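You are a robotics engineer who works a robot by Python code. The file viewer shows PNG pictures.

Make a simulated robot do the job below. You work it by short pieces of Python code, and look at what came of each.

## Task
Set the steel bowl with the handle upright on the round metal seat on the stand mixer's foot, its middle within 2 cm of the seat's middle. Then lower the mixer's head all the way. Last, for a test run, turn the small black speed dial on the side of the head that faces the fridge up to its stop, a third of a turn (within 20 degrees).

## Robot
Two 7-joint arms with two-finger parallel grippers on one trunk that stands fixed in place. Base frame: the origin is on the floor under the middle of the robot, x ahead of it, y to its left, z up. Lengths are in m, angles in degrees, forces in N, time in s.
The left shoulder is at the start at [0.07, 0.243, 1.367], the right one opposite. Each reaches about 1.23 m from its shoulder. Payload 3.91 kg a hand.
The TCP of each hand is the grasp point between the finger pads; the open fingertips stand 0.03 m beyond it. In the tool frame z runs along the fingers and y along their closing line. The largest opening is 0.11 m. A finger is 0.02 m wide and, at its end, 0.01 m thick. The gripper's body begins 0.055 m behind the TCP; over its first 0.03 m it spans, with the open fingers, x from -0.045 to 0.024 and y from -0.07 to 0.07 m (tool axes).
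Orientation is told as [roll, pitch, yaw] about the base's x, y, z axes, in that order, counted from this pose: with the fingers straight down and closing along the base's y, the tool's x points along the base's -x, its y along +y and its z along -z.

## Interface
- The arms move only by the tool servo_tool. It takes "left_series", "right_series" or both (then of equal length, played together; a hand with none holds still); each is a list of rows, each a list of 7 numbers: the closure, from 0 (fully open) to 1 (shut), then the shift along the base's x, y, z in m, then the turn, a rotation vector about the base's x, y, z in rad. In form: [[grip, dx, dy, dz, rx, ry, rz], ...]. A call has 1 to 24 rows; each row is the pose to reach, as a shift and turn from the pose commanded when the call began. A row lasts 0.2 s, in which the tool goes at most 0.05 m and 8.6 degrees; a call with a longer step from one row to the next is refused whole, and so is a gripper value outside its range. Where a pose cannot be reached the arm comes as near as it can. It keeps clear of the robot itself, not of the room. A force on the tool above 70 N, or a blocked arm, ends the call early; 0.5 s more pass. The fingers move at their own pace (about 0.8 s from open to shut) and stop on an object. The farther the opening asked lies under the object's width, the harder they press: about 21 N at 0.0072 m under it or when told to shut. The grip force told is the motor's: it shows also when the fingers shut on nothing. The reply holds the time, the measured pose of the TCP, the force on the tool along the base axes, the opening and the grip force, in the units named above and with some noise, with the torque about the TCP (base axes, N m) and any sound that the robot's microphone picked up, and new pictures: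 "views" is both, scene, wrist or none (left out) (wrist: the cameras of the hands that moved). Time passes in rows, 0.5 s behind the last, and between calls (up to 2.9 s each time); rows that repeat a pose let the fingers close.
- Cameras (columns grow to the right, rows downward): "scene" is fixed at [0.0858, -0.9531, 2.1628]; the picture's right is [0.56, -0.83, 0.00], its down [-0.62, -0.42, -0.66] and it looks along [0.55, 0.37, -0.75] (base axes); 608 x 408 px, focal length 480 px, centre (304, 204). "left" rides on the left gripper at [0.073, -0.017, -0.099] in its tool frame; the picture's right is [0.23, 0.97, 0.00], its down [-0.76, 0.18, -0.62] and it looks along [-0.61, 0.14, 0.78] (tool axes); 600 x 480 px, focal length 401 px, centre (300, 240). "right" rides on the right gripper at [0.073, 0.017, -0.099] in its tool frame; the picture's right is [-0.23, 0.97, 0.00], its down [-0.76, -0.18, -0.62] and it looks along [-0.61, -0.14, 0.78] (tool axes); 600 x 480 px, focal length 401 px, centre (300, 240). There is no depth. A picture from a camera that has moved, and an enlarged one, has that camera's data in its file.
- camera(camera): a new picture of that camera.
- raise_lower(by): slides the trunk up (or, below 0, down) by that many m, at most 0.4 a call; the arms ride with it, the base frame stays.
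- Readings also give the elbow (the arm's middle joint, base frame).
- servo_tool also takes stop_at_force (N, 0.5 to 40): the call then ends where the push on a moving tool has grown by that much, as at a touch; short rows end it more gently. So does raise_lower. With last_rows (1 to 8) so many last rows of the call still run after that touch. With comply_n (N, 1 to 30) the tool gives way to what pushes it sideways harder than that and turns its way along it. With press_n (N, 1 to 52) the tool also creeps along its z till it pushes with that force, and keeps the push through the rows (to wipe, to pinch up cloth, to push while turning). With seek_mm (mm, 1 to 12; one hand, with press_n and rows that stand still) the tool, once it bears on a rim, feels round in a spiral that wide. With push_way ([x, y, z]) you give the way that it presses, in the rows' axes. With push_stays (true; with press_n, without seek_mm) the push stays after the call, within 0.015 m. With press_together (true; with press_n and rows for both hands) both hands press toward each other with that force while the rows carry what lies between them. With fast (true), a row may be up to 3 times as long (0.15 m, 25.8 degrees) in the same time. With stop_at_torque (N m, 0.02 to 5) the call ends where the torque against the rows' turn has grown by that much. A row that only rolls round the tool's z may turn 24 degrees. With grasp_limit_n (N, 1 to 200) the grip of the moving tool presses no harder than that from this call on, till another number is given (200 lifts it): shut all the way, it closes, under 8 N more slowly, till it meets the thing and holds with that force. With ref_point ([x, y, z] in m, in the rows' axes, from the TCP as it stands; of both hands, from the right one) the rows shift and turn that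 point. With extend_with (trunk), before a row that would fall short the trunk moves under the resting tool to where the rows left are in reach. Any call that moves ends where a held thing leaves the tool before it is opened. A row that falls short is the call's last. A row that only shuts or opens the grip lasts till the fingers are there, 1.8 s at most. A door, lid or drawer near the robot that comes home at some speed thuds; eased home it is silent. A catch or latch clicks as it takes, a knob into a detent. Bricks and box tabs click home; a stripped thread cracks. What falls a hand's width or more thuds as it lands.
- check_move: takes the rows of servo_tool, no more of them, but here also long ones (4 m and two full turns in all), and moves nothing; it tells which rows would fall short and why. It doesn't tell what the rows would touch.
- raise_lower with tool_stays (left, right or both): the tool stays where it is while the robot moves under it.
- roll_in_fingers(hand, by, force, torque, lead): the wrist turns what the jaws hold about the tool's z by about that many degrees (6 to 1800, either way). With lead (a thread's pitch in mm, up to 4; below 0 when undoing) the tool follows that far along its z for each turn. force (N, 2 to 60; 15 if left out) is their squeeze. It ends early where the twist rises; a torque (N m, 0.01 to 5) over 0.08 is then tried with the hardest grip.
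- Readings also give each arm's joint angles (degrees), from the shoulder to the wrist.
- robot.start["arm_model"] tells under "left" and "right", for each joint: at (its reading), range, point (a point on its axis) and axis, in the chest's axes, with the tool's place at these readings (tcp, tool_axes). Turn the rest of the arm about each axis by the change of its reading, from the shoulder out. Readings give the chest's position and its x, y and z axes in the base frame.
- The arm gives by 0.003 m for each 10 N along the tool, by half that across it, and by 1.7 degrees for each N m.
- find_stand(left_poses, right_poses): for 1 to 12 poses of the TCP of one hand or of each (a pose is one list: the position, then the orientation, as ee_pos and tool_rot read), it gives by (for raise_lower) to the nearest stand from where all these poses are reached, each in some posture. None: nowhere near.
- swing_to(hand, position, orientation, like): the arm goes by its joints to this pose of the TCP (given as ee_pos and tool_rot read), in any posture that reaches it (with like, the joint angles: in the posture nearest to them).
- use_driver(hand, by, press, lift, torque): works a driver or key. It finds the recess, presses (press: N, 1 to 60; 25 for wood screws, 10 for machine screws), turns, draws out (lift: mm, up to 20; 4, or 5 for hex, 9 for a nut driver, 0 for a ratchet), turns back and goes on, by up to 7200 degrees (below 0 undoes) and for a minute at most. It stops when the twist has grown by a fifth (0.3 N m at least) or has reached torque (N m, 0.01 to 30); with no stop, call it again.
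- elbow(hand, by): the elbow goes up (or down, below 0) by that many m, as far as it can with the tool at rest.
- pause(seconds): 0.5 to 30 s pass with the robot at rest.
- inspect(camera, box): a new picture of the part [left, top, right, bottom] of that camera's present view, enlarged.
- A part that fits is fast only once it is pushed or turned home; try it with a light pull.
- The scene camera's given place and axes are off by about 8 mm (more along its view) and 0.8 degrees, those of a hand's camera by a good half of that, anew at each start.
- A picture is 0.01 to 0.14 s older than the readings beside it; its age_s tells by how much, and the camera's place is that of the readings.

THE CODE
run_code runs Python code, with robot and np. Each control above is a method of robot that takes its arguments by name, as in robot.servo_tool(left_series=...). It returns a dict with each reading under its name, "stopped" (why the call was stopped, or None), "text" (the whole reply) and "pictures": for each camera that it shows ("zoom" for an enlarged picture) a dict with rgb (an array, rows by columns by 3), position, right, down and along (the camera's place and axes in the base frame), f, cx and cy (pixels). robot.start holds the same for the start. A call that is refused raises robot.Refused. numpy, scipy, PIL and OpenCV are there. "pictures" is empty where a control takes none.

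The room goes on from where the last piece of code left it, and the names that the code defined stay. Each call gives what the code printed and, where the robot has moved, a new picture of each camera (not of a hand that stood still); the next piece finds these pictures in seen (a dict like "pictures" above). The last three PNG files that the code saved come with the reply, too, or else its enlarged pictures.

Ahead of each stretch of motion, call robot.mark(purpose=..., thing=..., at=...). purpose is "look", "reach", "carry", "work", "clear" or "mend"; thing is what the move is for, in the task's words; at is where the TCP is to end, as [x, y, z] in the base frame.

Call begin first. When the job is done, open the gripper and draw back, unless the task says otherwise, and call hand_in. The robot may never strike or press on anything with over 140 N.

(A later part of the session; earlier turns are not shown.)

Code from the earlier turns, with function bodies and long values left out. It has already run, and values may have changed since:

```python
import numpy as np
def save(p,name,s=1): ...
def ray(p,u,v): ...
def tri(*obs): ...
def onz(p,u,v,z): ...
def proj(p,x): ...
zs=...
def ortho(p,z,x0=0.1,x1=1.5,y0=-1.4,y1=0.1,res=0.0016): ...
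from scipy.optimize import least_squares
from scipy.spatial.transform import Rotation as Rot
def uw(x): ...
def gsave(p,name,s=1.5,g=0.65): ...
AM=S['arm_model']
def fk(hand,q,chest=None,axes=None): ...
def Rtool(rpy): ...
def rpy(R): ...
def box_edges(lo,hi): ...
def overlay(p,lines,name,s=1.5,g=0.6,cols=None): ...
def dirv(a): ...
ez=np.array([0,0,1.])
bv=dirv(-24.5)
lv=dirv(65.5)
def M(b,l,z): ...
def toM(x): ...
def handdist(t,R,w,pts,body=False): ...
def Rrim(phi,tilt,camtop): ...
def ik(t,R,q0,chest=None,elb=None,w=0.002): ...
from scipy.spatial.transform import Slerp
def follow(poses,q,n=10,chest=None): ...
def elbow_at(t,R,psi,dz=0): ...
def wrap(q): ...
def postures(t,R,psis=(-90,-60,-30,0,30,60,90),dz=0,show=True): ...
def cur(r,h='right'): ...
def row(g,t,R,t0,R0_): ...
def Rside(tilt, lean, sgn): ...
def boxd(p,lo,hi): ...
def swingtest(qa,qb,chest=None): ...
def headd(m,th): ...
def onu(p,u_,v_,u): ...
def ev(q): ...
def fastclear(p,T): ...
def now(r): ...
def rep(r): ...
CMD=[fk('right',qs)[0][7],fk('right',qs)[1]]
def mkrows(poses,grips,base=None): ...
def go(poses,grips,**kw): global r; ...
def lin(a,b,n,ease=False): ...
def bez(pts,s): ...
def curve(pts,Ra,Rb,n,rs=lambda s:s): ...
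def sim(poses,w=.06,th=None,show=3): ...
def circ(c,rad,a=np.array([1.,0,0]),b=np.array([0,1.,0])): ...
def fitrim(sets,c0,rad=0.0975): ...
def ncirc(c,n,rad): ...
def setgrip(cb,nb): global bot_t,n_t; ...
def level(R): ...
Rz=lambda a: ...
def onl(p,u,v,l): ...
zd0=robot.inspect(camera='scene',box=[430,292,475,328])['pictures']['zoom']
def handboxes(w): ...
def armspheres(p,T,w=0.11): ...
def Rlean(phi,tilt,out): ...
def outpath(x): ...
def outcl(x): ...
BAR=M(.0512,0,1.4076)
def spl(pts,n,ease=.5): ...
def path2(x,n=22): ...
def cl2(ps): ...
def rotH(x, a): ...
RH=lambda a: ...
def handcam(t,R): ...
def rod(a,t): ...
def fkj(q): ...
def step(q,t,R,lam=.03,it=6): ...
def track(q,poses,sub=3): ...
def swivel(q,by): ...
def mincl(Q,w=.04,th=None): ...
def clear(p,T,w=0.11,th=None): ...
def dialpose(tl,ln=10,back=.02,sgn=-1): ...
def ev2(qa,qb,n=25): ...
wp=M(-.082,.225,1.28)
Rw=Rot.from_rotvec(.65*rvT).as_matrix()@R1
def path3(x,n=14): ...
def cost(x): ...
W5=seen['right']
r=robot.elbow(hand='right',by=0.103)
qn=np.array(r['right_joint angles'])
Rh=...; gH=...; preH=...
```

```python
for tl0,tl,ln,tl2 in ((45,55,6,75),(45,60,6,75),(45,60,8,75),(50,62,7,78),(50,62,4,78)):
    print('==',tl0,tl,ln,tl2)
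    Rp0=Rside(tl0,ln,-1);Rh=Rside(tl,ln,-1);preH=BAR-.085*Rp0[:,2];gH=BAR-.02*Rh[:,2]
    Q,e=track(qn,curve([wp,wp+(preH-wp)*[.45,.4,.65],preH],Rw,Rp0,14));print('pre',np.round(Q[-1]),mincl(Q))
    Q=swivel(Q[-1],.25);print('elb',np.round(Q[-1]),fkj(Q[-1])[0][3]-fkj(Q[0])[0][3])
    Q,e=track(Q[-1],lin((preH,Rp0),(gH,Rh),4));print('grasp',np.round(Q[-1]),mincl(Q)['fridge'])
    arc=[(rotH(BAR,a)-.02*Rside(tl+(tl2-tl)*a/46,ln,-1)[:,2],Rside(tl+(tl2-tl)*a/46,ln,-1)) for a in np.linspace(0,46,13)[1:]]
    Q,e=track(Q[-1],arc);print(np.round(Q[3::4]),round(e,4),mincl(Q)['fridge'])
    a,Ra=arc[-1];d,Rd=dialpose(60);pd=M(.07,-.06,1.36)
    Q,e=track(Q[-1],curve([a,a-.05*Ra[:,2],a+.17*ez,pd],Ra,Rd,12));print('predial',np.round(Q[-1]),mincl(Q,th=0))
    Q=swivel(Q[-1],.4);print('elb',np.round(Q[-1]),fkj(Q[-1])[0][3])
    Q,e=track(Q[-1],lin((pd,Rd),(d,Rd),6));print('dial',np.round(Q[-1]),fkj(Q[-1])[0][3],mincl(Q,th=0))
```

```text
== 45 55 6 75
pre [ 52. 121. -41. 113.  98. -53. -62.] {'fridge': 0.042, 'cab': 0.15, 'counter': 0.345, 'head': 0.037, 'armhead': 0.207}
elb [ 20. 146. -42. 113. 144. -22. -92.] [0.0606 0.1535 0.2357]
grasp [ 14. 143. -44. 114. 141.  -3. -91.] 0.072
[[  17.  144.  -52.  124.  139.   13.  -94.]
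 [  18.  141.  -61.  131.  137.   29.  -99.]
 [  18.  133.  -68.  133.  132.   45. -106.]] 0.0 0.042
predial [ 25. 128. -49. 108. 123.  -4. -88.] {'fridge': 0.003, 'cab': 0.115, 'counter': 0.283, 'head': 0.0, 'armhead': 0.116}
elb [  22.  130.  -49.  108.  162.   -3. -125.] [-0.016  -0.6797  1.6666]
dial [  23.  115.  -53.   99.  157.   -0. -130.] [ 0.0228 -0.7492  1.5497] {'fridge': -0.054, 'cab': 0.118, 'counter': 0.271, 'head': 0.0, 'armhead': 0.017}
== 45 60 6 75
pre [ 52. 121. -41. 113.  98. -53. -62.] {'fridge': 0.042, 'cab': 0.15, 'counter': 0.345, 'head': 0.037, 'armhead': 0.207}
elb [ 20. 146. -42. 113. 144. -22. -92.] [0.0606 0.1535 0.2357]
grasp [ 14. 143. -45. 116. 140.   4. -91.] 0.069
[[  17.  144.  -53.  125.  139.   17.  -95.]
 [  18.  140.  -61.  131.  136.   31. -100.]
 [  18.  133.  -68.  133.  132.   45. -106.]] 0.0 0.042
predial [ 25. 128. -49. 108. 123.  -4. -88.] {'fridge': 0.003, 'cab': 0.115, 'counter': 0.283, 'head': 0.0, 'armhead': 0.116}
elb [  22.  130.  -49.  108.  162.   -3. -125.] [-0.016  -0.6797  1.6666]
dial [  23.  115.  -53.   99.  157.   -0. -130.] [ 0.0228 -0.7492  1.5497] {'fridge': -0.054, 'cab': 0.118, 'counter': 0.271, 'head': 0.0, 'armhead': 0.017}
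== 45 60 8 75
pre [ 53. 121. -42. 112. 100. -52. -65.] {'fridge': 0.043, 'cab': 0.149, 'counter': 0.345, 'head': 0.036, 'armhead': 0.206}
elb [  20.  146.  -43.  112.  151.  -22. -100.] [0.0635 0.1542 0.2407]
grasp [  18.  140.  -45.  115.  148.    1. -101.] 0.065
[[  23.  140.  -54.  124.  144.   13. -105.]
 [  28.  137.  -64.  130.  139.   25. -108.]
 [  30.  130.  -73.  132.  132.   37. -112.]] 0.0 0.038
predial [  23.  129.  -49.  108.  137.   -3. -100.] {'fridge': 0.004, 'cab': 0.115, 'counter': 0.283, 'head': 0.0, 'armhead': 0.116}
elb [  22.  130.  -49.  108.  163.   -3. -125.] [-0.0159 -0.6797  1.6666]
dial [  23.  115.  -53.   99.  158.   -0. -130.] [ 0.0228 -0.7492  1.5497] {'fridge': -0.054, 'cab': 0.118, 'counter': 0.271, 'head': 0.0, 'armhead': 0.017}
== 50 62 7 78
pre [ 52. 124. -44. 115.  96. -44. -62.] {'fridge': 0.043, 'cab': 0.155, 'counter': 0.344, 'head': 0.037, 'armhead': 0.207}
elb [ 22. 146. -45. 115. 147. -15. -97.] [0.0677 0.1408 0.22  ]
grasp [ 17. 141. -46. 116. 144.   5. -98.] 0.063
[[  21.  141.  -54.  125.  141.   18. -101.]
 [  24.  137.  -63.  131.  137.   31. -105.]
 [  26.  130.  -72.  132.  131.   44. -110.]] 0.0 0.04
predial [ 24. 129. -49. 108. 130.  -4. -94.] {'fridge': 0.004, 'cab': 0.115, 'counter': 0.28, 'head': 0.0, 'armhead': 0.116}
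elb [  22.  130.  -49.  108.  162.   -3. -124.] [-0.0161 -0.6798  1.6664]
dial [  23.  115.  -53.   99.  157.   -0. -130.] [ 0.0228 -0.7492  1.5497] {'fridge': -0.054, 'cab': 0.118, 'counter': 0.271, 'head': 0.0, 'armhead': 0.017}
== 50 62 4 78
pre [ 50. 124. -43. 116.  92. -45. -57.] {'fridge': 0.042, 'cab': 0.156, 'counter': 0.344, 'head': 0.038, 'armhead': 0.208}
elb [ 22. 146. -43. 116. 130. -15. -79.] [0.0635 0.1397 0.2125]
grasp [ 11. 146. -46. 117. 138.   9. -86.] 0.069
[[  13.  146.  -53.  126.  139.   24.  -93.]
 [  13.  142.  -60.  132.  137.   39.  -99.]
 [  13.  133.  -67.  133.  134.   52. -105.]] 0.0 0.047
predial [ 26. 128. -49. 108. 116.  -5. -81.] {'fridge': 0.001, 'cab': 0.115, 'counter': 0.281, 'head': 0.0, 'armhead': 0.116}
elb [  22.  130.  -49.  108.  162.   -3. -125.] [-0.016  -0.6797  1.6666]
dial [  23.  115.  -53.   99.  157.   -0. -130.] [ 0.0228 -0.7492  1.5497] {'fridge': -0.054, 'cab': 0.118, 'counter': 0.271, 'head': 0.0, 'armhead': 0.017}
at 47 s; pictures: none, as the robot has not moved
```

```python
Rh=Rside(52,0,-1);preH=BAR-.085*Rh[:,2];gH=BAR-.02*Rh[:,2]
pp,ee,L=spl([wp,wp+(preH-wp)*[.55,.4,.65],preH],14);sl=Slerp([0,1],Rot.from_matrix([Rw,Rh]))
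ps=[(p,sl(min(1,e)).as_matrix()) for p,e in zip(pp,ee)]
Q,e=track(qn,ps);mc=mincl(Q);print(np.round(Q[[2,5,-1]]),mc);ck=robot.check_move(right_series=mkrows(ps,.6))['text'];print(ck)
if Q[-1,1]>100 and mc['fridge']>.02 and mc['head']>.02 and 'short' not in ck:
    robot.mark(purpose='reach',thing="mixer's head",at=gH.tolist())
    go(ps,.62)
    zh=robot.inspect(camera='scene',box=[290,220,490,360])['pictures']['zoom'];gsave(zh,'o1.png')
```

```text
[[ 29. 102. -22. 139.  51. -90.  16.]
 [ 37. 114. -31. 136.  58. -72.   3.]
 [ 48. 125. -42. 118.  84. -45. -49.]] {'fridge': 0.033, 'cab': 0.16, 'counter': 0.338, 'head': 0.04, 'armhead': 0.21}
every row is in reach
stopped: None
time: 50.2
right_ee_pos: [0.5189, -0.7719, 1.4608]
right_tool_rot: [-51.8, -0.4, 65.7]
right_ft_force: [-0.4, -0.4, -0.3]
right_ft_torque: [-0.01, -0.01, 0.03]
right_grip_width: 0.042
right_finger_force: 0.0
right_joint angles: [46.4, 125.9, -41.5, 118.5, 84.6, -43.0, -48.5]
right_elbow: [-0.1253, -0.6962, 1.5894]
right joints allow a turn about the tool's z of: [220.0, -120.0]
trunk travel left (down, up): [-0.809, 0.131]
chest position: [0.0079, -0.0065, 1.3624]
at 50 s; pictures: scene, right, o1.png
```

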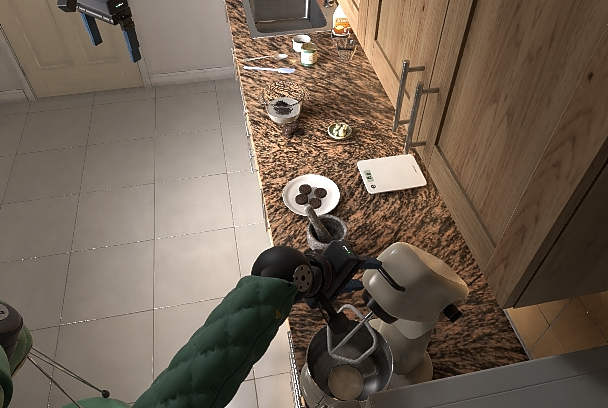

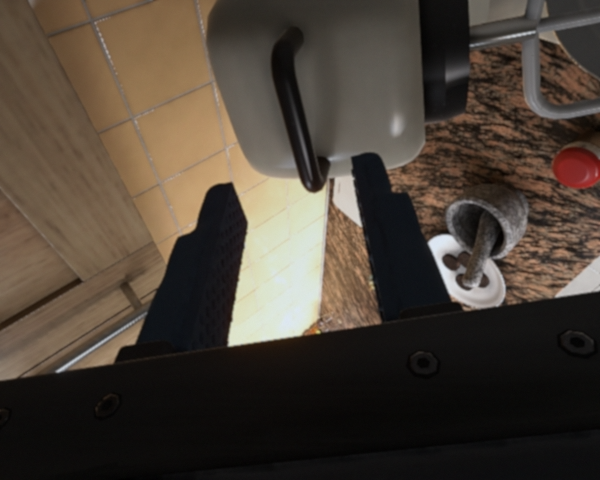

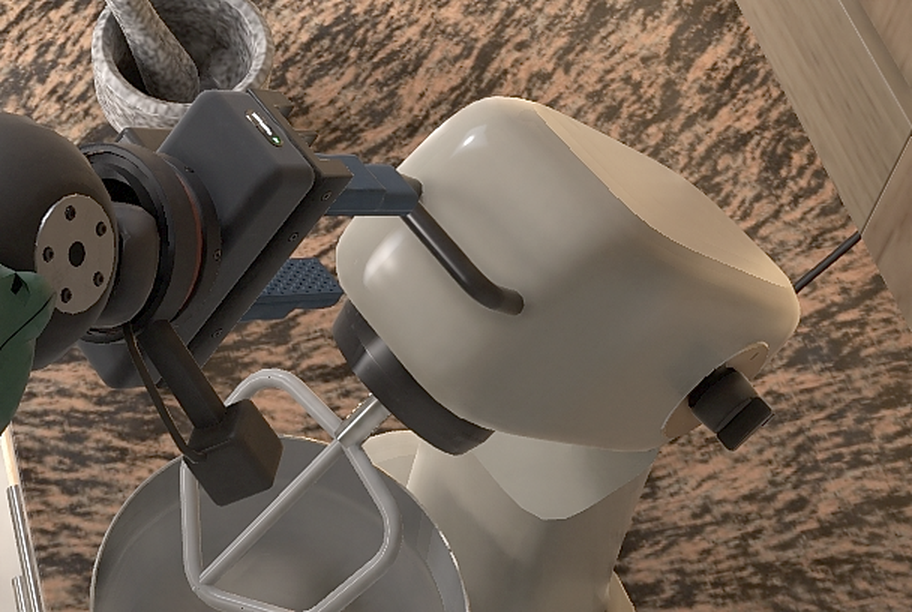

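```python
W6=seen['right'];zw=robot.inspect(camera='right',box=[190,0,450,208])['pictures']['zoom']
overlay(zw,[np.array([M(.0737,.0348,1.3847),M(.0512,.03,1.4076),M(.0512,-.03,1.4076),M(.0737,-.0348,1.3847)])],'o1.png',1.5)
print('bar R',toM(tri((W6,282,55),(zs[1],490/1.5,355/1.5))[0]),'bar L',toM(tri((W6,312,183),(zs[1],350/1.5,185/1.5))[0]))
print('root R',toM(tri((W6,295,35),(zs[1],550/1.5,370/1.5))[0]),'root L',toM(tri((W6,323,165),(zs[1],397/1.5,190/1.5))[0]))
print('beater top',toM(tri((W6,532,27),(zs[2],535/1.5,117/1.5))[0]))
grid=[np.array([M(b,.05,1.05),M(b,.05,1.3)]) for b in (.1,.15,.2,.25)]+[np.array([M(.1,.05,z),M(.27,.05,z)]) for z in (1.1,1.15,1.2,1.25)]
overlay(W5,grid,'o2.png',2,.5)
```

```text
bar R [ 0.0507 -0.0316  1.4073] bar L [0.0514 0.0326 1.408 ]
root R [ 0.076  -0.0316  1.3802] root L [0.074  0.0387 1.3831]
beater top [0.0273 0.0065 1.2448]
at 50 s; pictures: o1.png, o2.png
```

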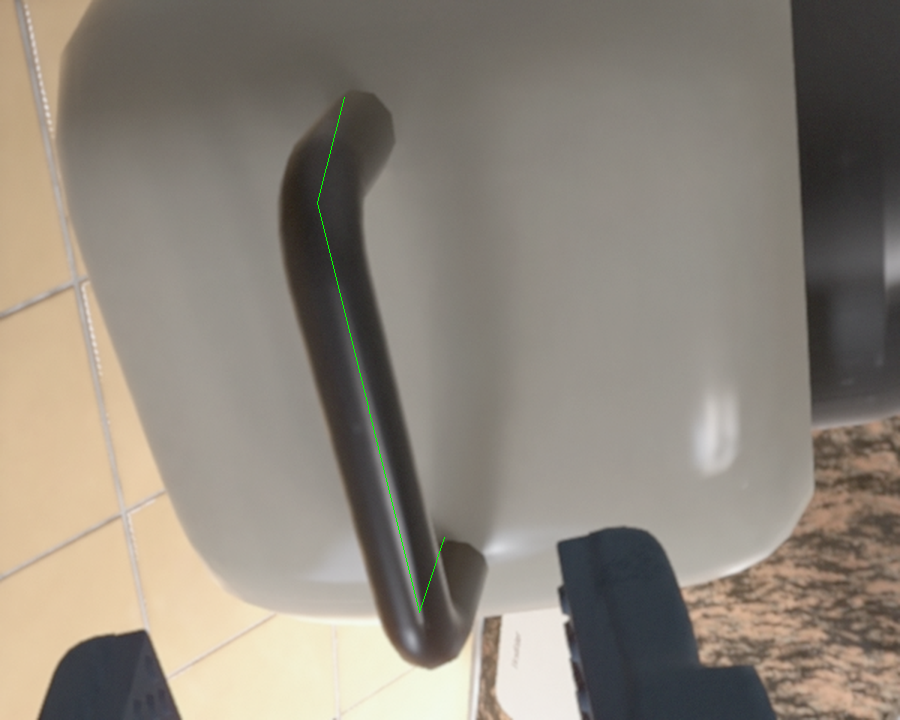

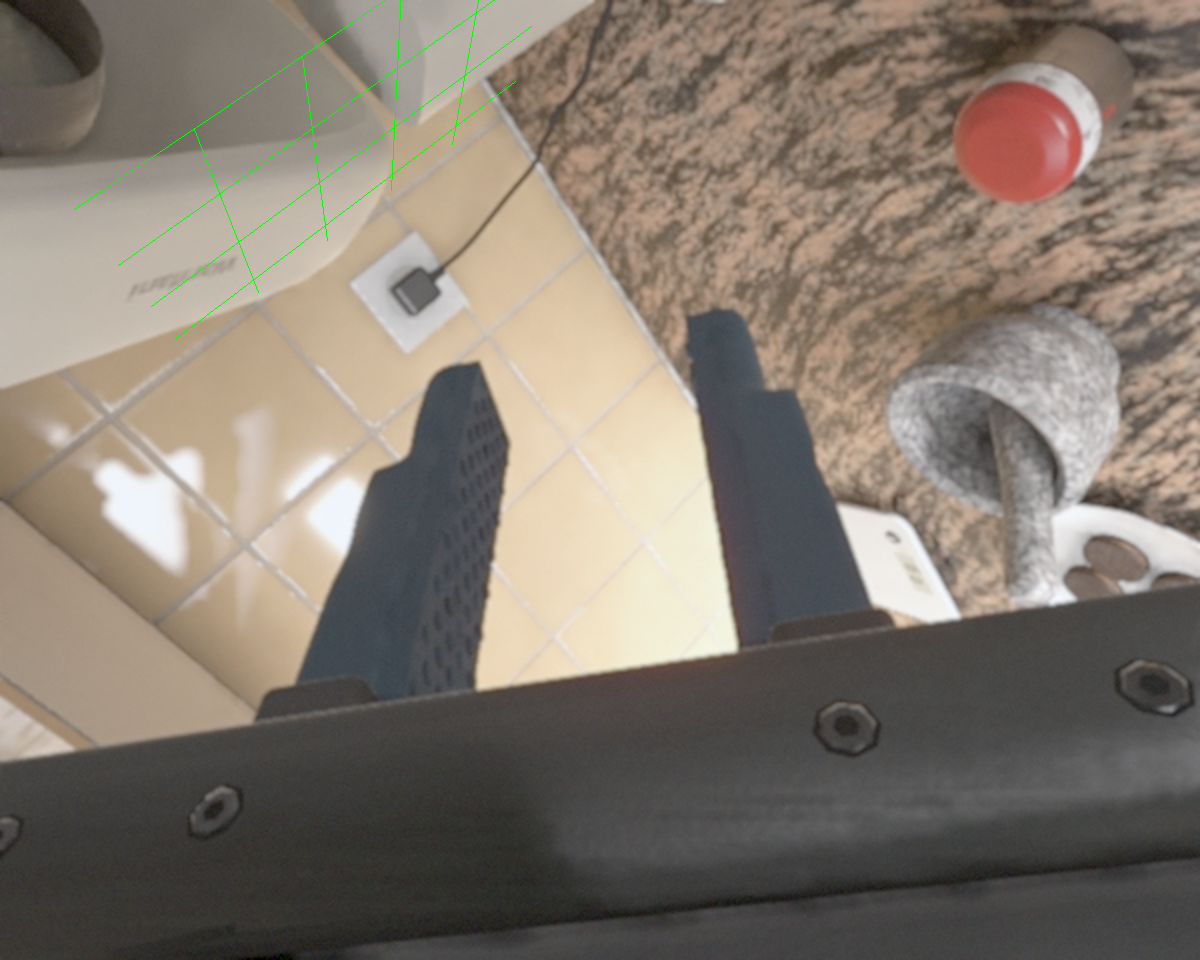

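```python
HINGE=np.array([.20,1.182]);BAR=M(.051,0,1.4076);gH=BAR-.016*Rh[:,2]
robot.mark(purpose='reach',thing="mixer's head",at=gH.tolist())
go(lin(CMD,(gH,Rh),6,True)+[(gH,Rh)]*2,[.62,.64,.67,.7,.74,.78,.93,.93])
W7=robot.camera(camera='right')['pictures']['right']
def arcpose(a,back=.016):
    R=Rside(52+.6*a,0,-1);return rotH(BAR,a)-back*R[:,2],R
if not r['stopped'] and np.linalg.norm(r['right_ft_force'])<8:
    robot.mark(purpose='work',thing="mixer's head",at=arcpose(48)[0].tolist())
    go([arcpose(a) for a in np.linspace(0,20,17)[1:]],.93,stop_at_force=25)
zh=robot.inspect(camera='scene',box=[290,240,490,380])['pictures']['zoom'];gsave(zh,'o1.png');gsave(W7,'o2.png',1)
```

```text
stopped: None
time: 52.5
right_ee_pos: [0.5692, -0.7973, 1.4171]
right_tool_rot: [-51.6, -0.3, 65.6]
right_ft_force: [-1.4, -0.5, 0.0]
right_mean force: [-1.65, -0.36, 0.29]
right_ft_torque: [0.0, -0.04, 0.0]
right_grip_width: 0.011
right_finger_force: 11.3
right_joint angles: [42.2, 119.9, -41.1, 114.4, 78.8, -41.9, -46.1]
right_elbow: [-0.0766, -0.7243, 1.567]
right joints allow a turn about the tool's z of: [220.0, -130.0]
trunk travel left (down, up): [-0.809, 0.131]
chest position: [0.0082, -0.0068, 1.3624]
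stopped: None
time: 57.0
right_ee_pos: [0.5025, -0.7661, 1.3523]
right_tool_rot: [-63.9, -0.3, 65.8]
right_ft_force: [-5.5, 1.1, 5.7]
right_ft_torque: [-0.03, -0.07, 0.0]
right_grip_width: 0.011
right_finger_force: 10.1
right_joint angles: [57.7, 123.8, -62.5, 127.2, 45.8, -32.7, -22.0]
right_elbow: [-0.1502, -0.7089, 1.5223]
right joints allow a turn about the tool's z of: [230.0, -250.0]
trunk travel left (down, up): [-0.809, 0.131]
chest position: [0.0054, -0.0056, 1.3635]
at 57 s; pictures: scene, right, o1.png, o2.png
```

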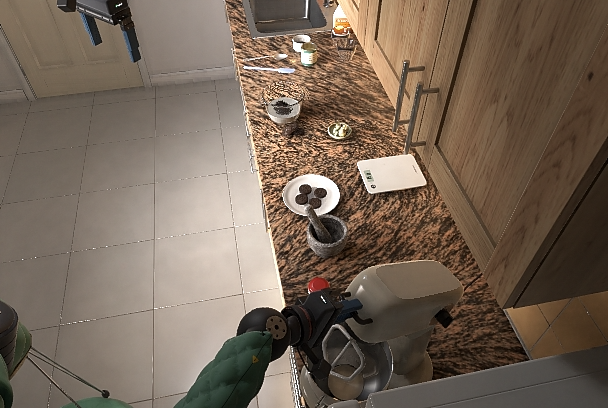

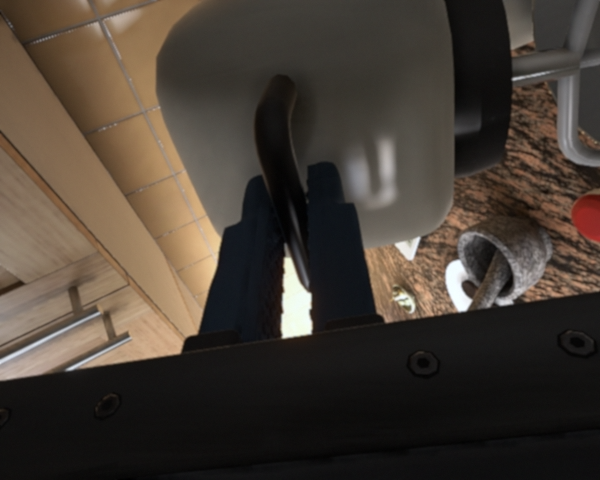

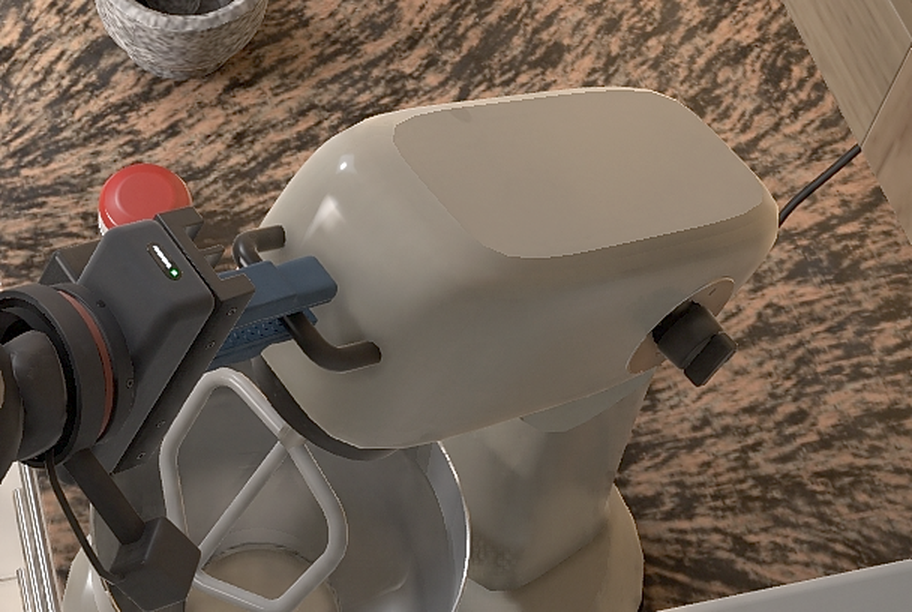

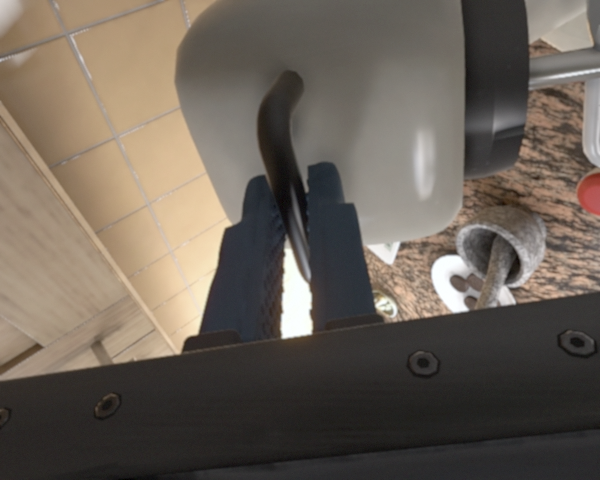

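```python
W8=seen['right'];zh20=zh;zd20=robot.inspect(camera='scene',box=[420,298,465,334])['pictures']['zoom'];gsave(zd20,'o2.png',2,.45)
zb20=robot.inspect(camera='scene',box=[305,290,405,390])['pictures']['zoom'];gsave(zb20,'o1.png',2,.6)
print('bar R then',toM(onl(W7,274,115,-.03)),'now',toM(onl(W8,272,125,-.03)))
print('root R then',toM(onl(W7,290,80,-.034)),'now',toM(onl(W8,283,84,-.034)))
print('root R scene',toM(onl(zs[1],550/1.5,370/1.5,-.0348)),toM(onl(zh,373/1.5,353/1.5,-.0348)))
print('root L scene',toM(onl(zs[1],397/1.5,190/1.5,.0348)),toM(onl(zh,279/1.5,236/1.5,.0348)))
print(toM(rotH(BAR,20)))
```

```text
bar R then [ 0.0607 -0.03    1.4017] now [-0.0182 -0.03    1.3468]
root R then [ 0.0713 -0.034   1.3858] now [ 0.0009 -0.034   1.3334]
root R scene [ 0.0733 -0.0348  1.3846] [ 0.0036 -0.0348  1.3317]
root L scene [0.0741 0.0348 1.3849] [0.0026 0.0348 1.3313]
[-0.0172  0.      1.343 ]
at 57 s; pictures: o2.png, o1.png
```

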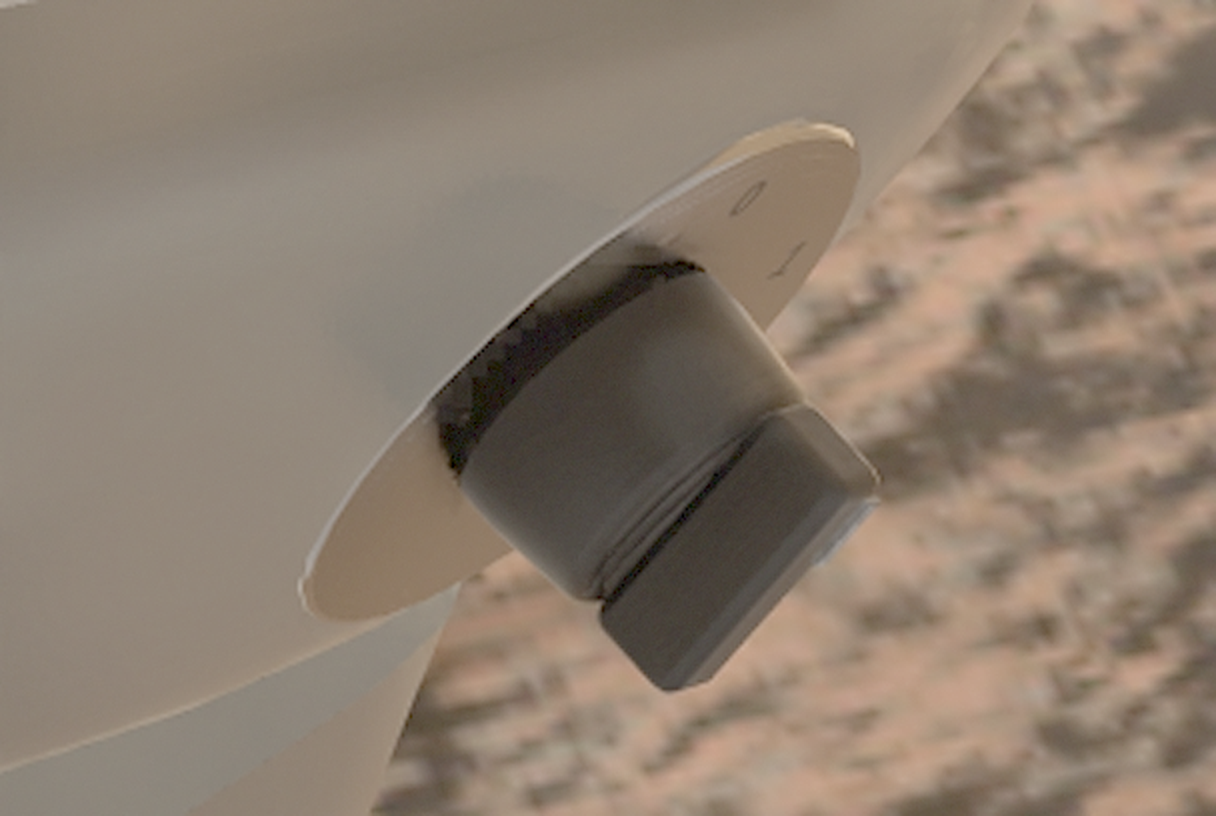

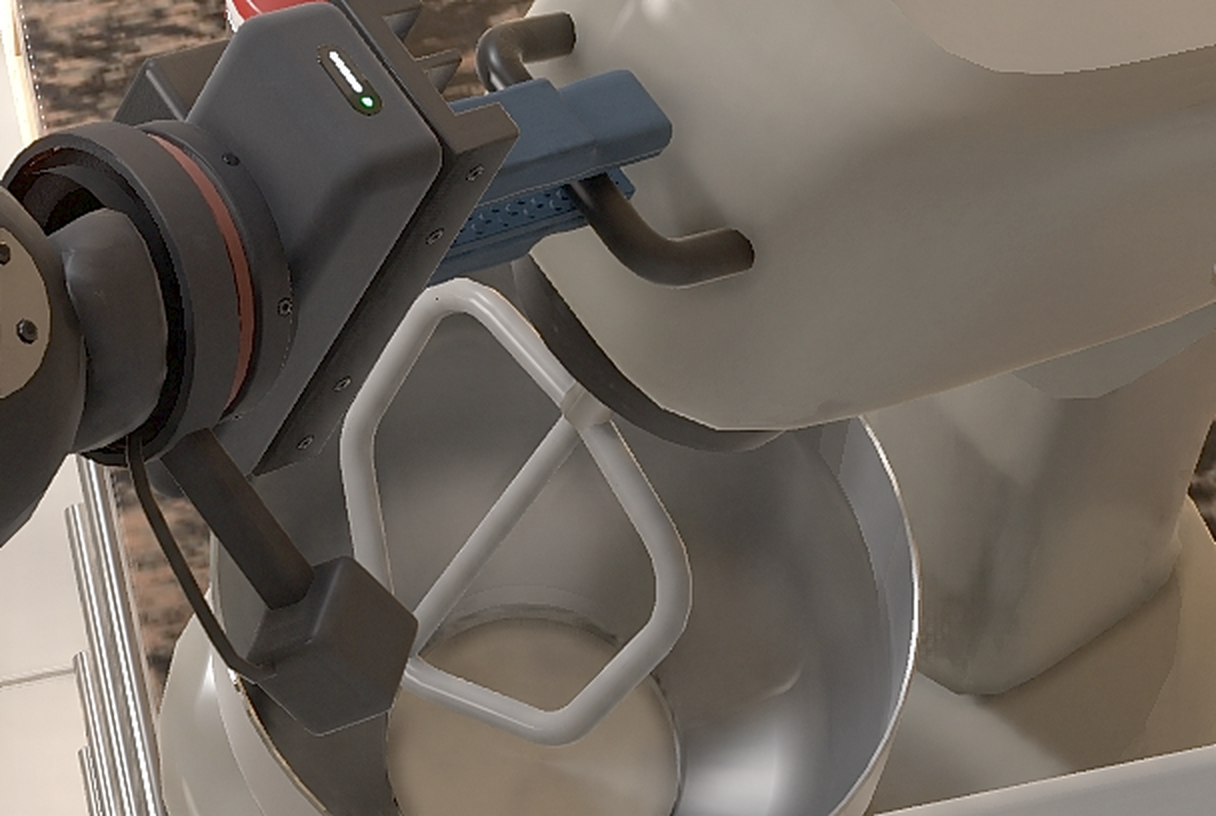

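```python
# name: (obs open, obs now, l or None)
obs={'rootR':((zs[1],550/1.5,370/1.5),(zb20,738/2,250/2),-.0348),'rootL':((zs[1],397/1.5,190/1.5),(zb20,562/2,33/2),.0348),
'tip':((zs[2],349/1.5,311/1.5),(zb20,405/2,668/2),0.),'btop':((zs[2],535/1.5,117/1.5),(zb20,582/2,412/2),0.),
'bR':((zs[2],490/1.5,354/1.5),(zb20,555/2,730/2),None),
'plate':((zd0,535/2,396/2),(zd20,583/2,378/2),None),'ktop':((zd0,652/2,520/2),(zd20,701/2,504/2),None)}
def rot2(p,h,a):
    a=np.radians(a);d=p[[0,2]]-h;return np.array([h[0]+d[0]*np.cos(a)-d[1]*np.sin(a),p[1],h[1]+d[0]*np.sin(a)+d[1]*np.cos(a)])
def rerr(ob,pm):
    o,d=ray(*ob);return np.cross(M(*pm)-o,d)
def f(x):
    res=[]
    for i,(k,(a,b,l)) in enumerate(obs.items()):
        p=x[3+3*i:6+3*i];res+=[rerr(a,p),rerr(b,rot2(p,x[:2],x[2]))]
        if l is not None:res.append([.5*(p[1]-l)])
    return np.concatenate(res)
x0=np.r_[.2,1.18,20,np.concatenate([toM(onl(*a,l if l is not None else -.06)) for a,b,l in obs.values()])]
o=least_squares(f,x0);print(o.x[:3],np.abs(o.fun).max())
for i,k in enumerate(obs):p=o.x[3+3*i:6+3*i];print(k,p,rot2(p,o.x[:2],46))
print(rot2(toM(BAR),o.x[:2],o.x[2]),rot2(toM(BAR),o.x[:2],46))
```

```text
[ 0.2031  1.1447 18.6792] 0.0009475851342309327
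rootR [ 0.074  -0.0342  1.3836] [-0.0584 -0.0342  1.2178]
rootL [0.0728 0.0341 1.3871] [-0.0618  0.0341  1.2194]
tip [-0.0575 -0.0011  1.1857] [-0.0074 -0.0011  0.9857]
btop [0.0228 0.0013 1.2553] [-0.0016  0.0013  1.0918]
bR [-0.0317 -0.05    1.216 ] [-0.0113 -0.05    1.0254]
plate [ 0.2146 -0.0607  1.2164] [ 0.1596 -0.0607  1.2028]
ktop [ 0.215  -0.0766  1.2162] [ 0.16   -0.0766  1.203 ]
[-0.0252  0.      1.3451] [-0.0917  0.      1.218 ]
at 57 s; pictures: none, as the robot has not moved
```

```python
HINGE=o.x[:2].copy();a0=o.x[2];tN,RN=CMD
off=RN.T@(tN-rotH(BAR,a0));print(off)
def arc2(a):
    R=Rside(64+.6*(a-a0),0,-1);return rotH(BAR,a)+R@(off-[0,0,.0025*min(1,(a-a0)/4)]),R
robot.mark(purpose='work',thing="mixer's head",at=arc2(48.5)[0].tolist())
go([arc2(a) for a in np.linspace(a0,41,13)[1:]],.93)
if not r['stopped'] and np.linalg.norm(r['right_ft_force'])<14:
    go([arc2(a) for a in np.linspace(41,54,21)[1:]],.93,stop_at_force=12)
zh=robot.inspect(camera='scene',box=[280,265,490,408])['pictures']['zoom'];gsave(zh,'o1.png')
```

```text
[-0.     -0.0017 -0.0079]
stopped: None
time: 59.9
right_ee_pos: [0.4457, -0.7413, 1.25]
right_tool_rot: [-77.5, 0.0, 65.5]
right_ft_force: [-6.9, 0.0, 2.9]
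right_ft_torque: [-0.16, 0.01, -0.04]
right_grip_width: 0.011
right_finger_force: 10.8
right_joint angles: [86.1, 126.1, -97.6, 135.0, 2.5, -33.3, -2.2]
right_elbow: [-0.2197, -0.7019, 1.3784]
right joints allow a turn about the tool's z of: [250.0, -260.0]
trunk travel left (down, up): [-0.809, 0.131]
chest position: [0.0053, -0.0053, 1.363]
stopped: stopped in row 17 (right hand): the force on the tool changed by as much as was asked; the commanded pose now lies on the row's line, as far along as the tool got
time: 63.8
right_ee_pos: [0.4359, -0.7362, 1.1999]
right_tool_rot: [-83.6, 0.2, 65.7]
right_ft_force: [-3.6, -1.2, 2.7]
right_ft_torque: [-0.05, 0.0, -0.07]
right_grip_width: 0.011
right_finger_force: 10.6
right_joint angles: [99.7, 128.9, -113.7, 134.5, -15.5, -32.0, 3.3]
right_elbow: [-0.2366, -0.6854, 1.2947]
right joints allow a turn about the tool's z of: [230.0, -270.0]
trunk travel left (down, up): [-0.809, 0.131]
chest position: [0.005, -0.0066, 1.363]
heard: click
stopped in row 17 (right hand): the force on the tool changed by as much as was asked; the commanded pose now lies on the row's line, as far along as the tool got
at 64 s; pictures: scene, right, o1.png
```

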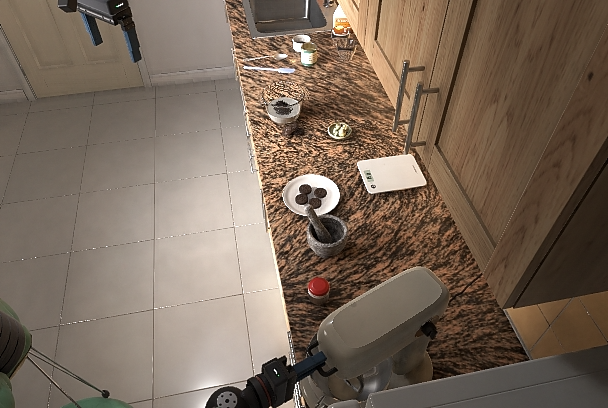

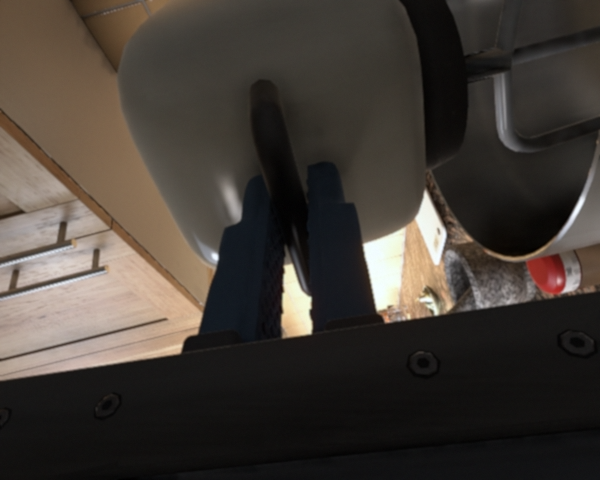

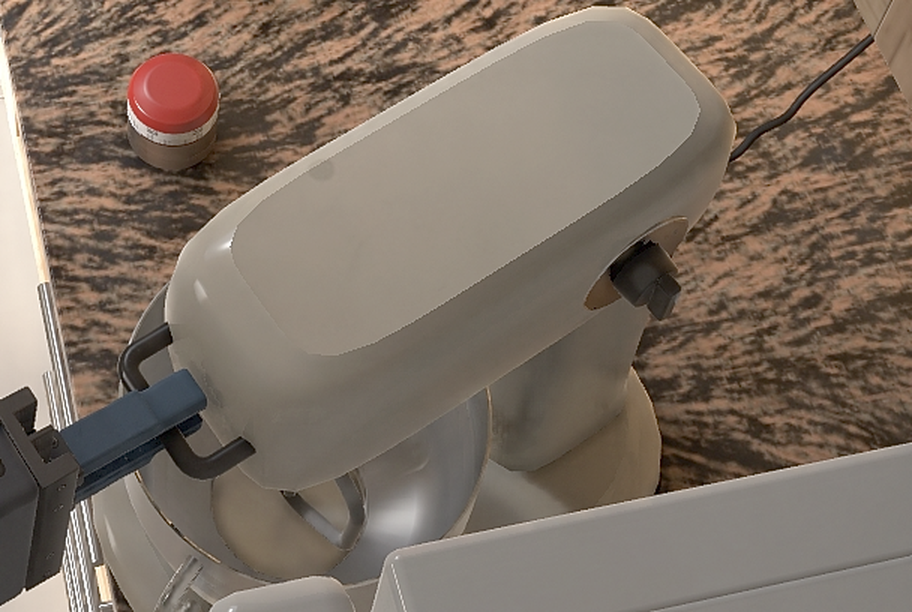

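```python
W9=seen['right'];zh50=zh
zd50=robot.inspect(camera='scene',box=[405,310,450,346])['pictures']['zoom'];gsave(zd50,'o2.png',2,.45)
zb50=robot.inspect(camera='scene',box=[295,320,385,400])['pictures']['zoom'];gsave(zb50,'o1.png',2,.6)
```

```text
at 64 s; pictures: o2.png, o1.png
```

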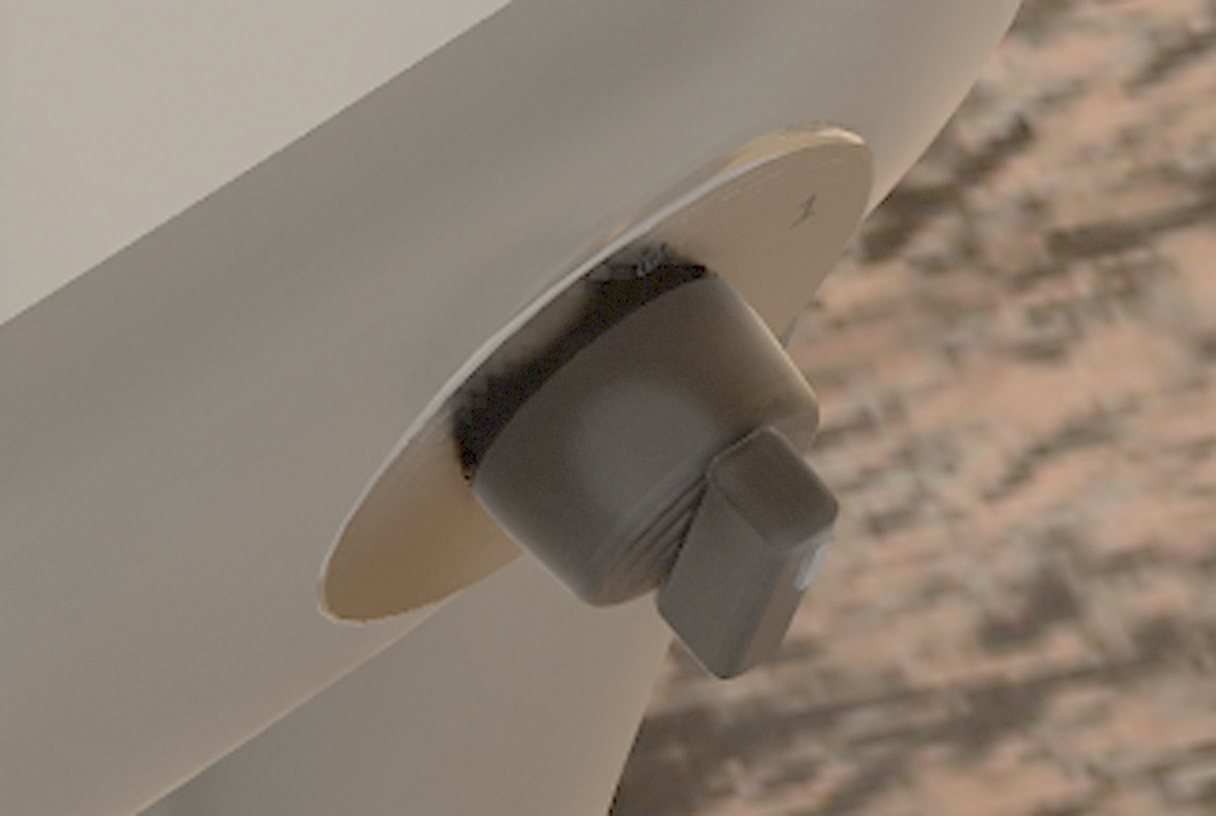

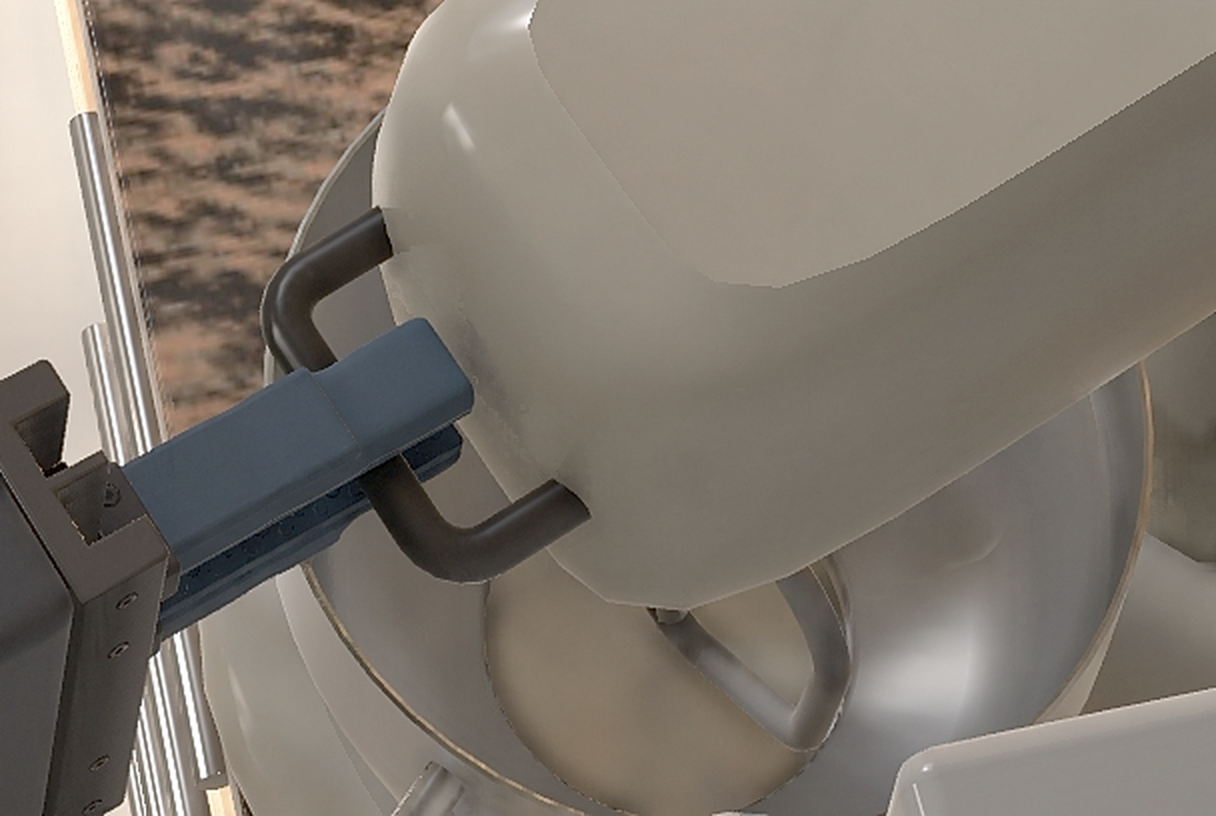

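```python
obs3={'rootR':(zb50,574/2,500/2),'rootL':(zb50,386/2,232/2),'tip':(zb50,664/2,622/2),'plate':(zd50,597/2,380/2),'ktop':(zd50,708/2,508/2)}
def f(x):
    res=[]
    for i,(k,(a,b,l)) in enumerate(obs.items()):
        p=x[4+3*i:7+3*i];res+=[rerr(a,p),rerr(b,rot2(p,x[:2],x[2]))]
        if k in obs3:res.append(rerr(obs3[k],rot2(p,x[:2],x[3])))
        if l is not None:res.append([.5*(p[1]-l)])
    return np.concatenate(res)
o3=least_squares(f,np.r_[o.x[:3],50,o.x[3:]]);print(o3.x[:4],np.abs(o3.fun).max())
for i,k in enumerate(obs):p=o3.x[4+3*i:7+3*i];print(k,rot2(p,o3.x[:2],o3.x[3]))
for z in (1.24,1.25,1.26):
    print(z,[toM(onz(zh50,u/1.5,v/1.5,z))[:2] for u,v in ((400,112),(520,250),(270,305),(670,60))])
for z in (1.19,1.2,1.21): print('plate',toM(onz(zd50,597/2,380/2,z)),'ridge face',toM(onz(zd50,786/2,600/2,z)))
# knob and ridge model
def knob(c,ang):
    a=np.radians(ang);up=ez*np.cos(a)+bv*np.sin(a);sd=np.cross(lv,up);Bx=np.stack([sd,lv,up],1)
    return [circ(c,.036,bv,ez),circ(c-.001*lv,.0165,bv,ez),circ(c-.018*lv,.015,bv,ez)]+[e@Bx.T+c for e in box_edges([-.0045,-.031,-.015],[.0045,-.018,.015])]+[np.array([c-.031*lv+.005*up,c-.031*lv+.015*up])]
PL=M(*rot2(o3.x[19:22],o3.x[:2],o3.x[3]));overlay(zd50,knob(PL,0),'o1.png',2,.45)
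```

```text
[ 0.2114  1.1355 17.6922 48.464 ] 0.002008637013458464
rootR [-0.0679 -0.0352  1.1978]
rootL [-0.0696  0.0334  1.1983]
tip [-0.0016 -0.0002  0.9669]
btop [-0.0007  0.0019  1.073 ]
bR [-0.0045 -0.0485  1.0045]
plate [ 0.1581 -0.0591  1.1909]
ktop [ 0.1581 -0.0752  1.1912]
1.24 [array([0.0864, 0.0563]), array([ 0.0894, -0.0376]), array([-0.0321,  0.0029]), array([0.227 , 0.0069])]
1.25 [array([0.0818, 0.0519]), array([ 0.0848, -0.0409]), array([-0.0354, -0.0008]), array([0.2209, 0.0031])]
1.26 [array([0.0772, 0.0476]), array([ 0.0802, -0.0442]), array([-0.0387, -0.0046]), array([ 0.2148, -0.0007])]
plate [ 0.1583 -0.0587  1.19  ] ridge face [ 0.1583 -0.0858  1.19  ]
plate [ 0.1532 -0.0616  1.2   ] ridge face [ 0.1532 -0.0884  1.2   ]
plate [ 0.1481 -0.0646  1.21  ] ridge face [ 0.1482 -0.0911  1.21  ]
at 64 s; pictures: o1.png
```

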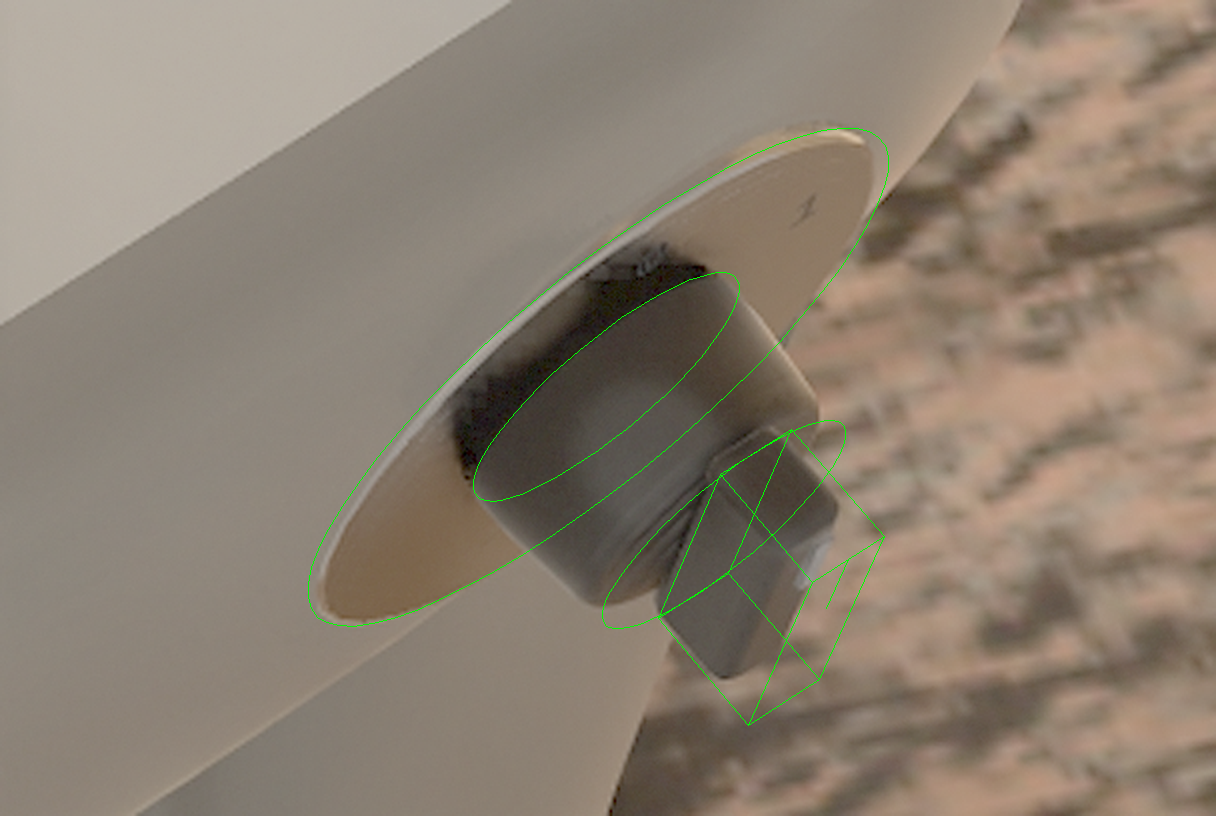

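```python
PL=M(.155,-.0605,1.196);DIAL=PL-.016*lv;print(PL,uw(DIAL))
def headd(m,th=0):
    d=boxd(m,[-.045,-.037,1.16],[.222,.037,1.235])-.022
    d=np.minimum(d,boxd(m,[-.1,-.035,1.198],[-.06,.035,1.198])-.006)
    return np.minimum(d,np.hypot(np.maximum(0,np.hypot(m[...,0],m[...,1])-.1),np.maximum(0,m[...,2]-1.103)))
def dialpose(tl,ln=15,back=.018): R=Rside(tl,ln,-1);return DIAL-back*R[:,2],R
def post(t,R,psi,q):
    e=elbow_at(t,R,psi)
    def f(q):
        p,T,_,_=fkj(q);return np.concatenate([p[7]-t,0.3*Rot.from_matrix(T@R.T).as_rotvec(),0.05*(p[3]-e)])
    return least_squares(f,q).x
qn=np.array(r['right_joint angles']);print(CMD[0]-fkj(qn)[0][7])
for ln in (10,16,22):
  for psi in (45,60,75,90):
    q=np.array([-30,130,-20,60,-20,70,70.]);s=''
    for tl in (-25,-10,5,20,40,55,70,90,105):
        q=post(*dialpose(tl,ln),psi,q);c=clear(*fkj(q)[:2],w=.03)
        s+=f" |{tl}: f{c['fridge']*1e3:.0f} c{min(99,c['cab']*1e3):.0f} h{c['head']*1e3:.0f}"
    print(ln,psi,s)
```

```text
[ 0.651  -0.8988  1.196 ] [-0.1903  1.1015  1.196 ]
[-0.0051 -0.0016  0.0046]
10 45  |-25: f42 c14 h6 |-10: f36 c9 h6 |5: f25 c26 h6 |20: f7 c63 h6 |40: f-26 c99 h-3 |55: f-42 c99 h-12 |70: f-42 c99 h-12 |90: f-54 c99 h-12 |105: f-54 c99 h-12
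10 60  |-25: f84 c7 h6 |-10: f72 c5 h6 |5: f60 c23 h6 |20: f41 c63 h6 |40: f12 c99 h-3 |55: f-11 c99 h-12 |70: f-22 c99 h-12 |90: f-29 c99 h-12 |105: f-34 c99 h-12
10 75  |-25: f84 c2 h6 |-10: f72 c1 h6 |5: f60 c22 h6 |20: f50 c62 h6 |40: f39 c99 h-3 |55: f28 c99 h-12 |70: f15 c99 h-12 |90: f5 c99 h-12 |105: f3 c99 h-12
10 90  |-25: f84 c-0 h6 |-10: f72 c-0 h6 |5: f60 c21 h6 |20: f50 c61 h6 |40: f39 c99 h-3 |55: f34 c99 h-12 |70: f31 c99 h-12 |90: f30 c99 h-12 |105: f32 c99 h-14
16 45  |-25: f31 c17 h5 |-10: f23 c13 h5 |5: f11 c26 h5 |20: f-8 c61 h5 |40: f-40 c99 h5 |55: f-54 c99 h-3 |70: f-54 c99 h-3 |90: f-54 c99 h-3 |105: f-54 c99 h-3
16 60  |-25: f70 c10 h5 |-10: f60 c8 h5 |5: f45 c24 h5 |20: f25 c60 h5 |40: f-3 c99 h5 |55: f-25 c99 h-3 |70: f-36 c99 h-3 |90: f-43 c99 h-3 |105: f-48 c99 h-3
16 75  |-25: f70 c5 h5 |-10: f60 c4 h5 |5: f49 c22 h5 |20: f40 c58 h5 |40: f28 c99 h5 |55: f13 c99 h-3 |70: f-0 c99 h-3 |90: f-8 c99 h-3 |105: f-10 c99 h-3
16 90  |-25: f70 c2 h5 |-10: f60 c3 h5 |5: f49 c21 h5 |20: f40 c57 h5 |40: f30 c99 h5 |55: f26 c99 h-3 |70: f17 c99 h-3 |90: f13 c99 h-3 |105: f15 c99 h-3
22 45  |-25: f20 c23 h4 |-10: f10 c19 h4 |5: f-4 c30 h4 |20: f-22 c61 h4 |40: f-52 c99 h4 |55: f-54 c99 h4 |70: f-54 c99 h4 |90: f-54 c99 h4 |105: f-54 c99 h4
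22 60  |-25: f58 c15 h4 |-10: f45 c12 h4 |5: f29 c27 h4 |20: f10 c59 h4 |40: f-17 c99 h4 |55: f-37 c99 h4 |70: f-48 c99 h4 |90: f-54 c99 h4 |105: f-54 c99 h4
22 75  |-25: f58 c10 h4 |-10: f48 c8 h4 |5: f39 c25 h4 |20: f31 c57 h4 |40: f13 c99 h4 |55: f-1 c99 h4 |70: f-13 c99 h4 |90: f-21 c99 h4 |105: f-22 c99 h4
22 90  |-25: f58 c8 h4 |-10: f48 c5 h4 |5: f39 c23 h4 |20: f31 c55 h4 |40: f20 c99 h4 |55: f9 c99 h4 |70: f0 c99 h4 |90: f-4 c99 h4 |105: f-2 c99 h4
at 64 s; pictures: none, as the robot has not moved
```

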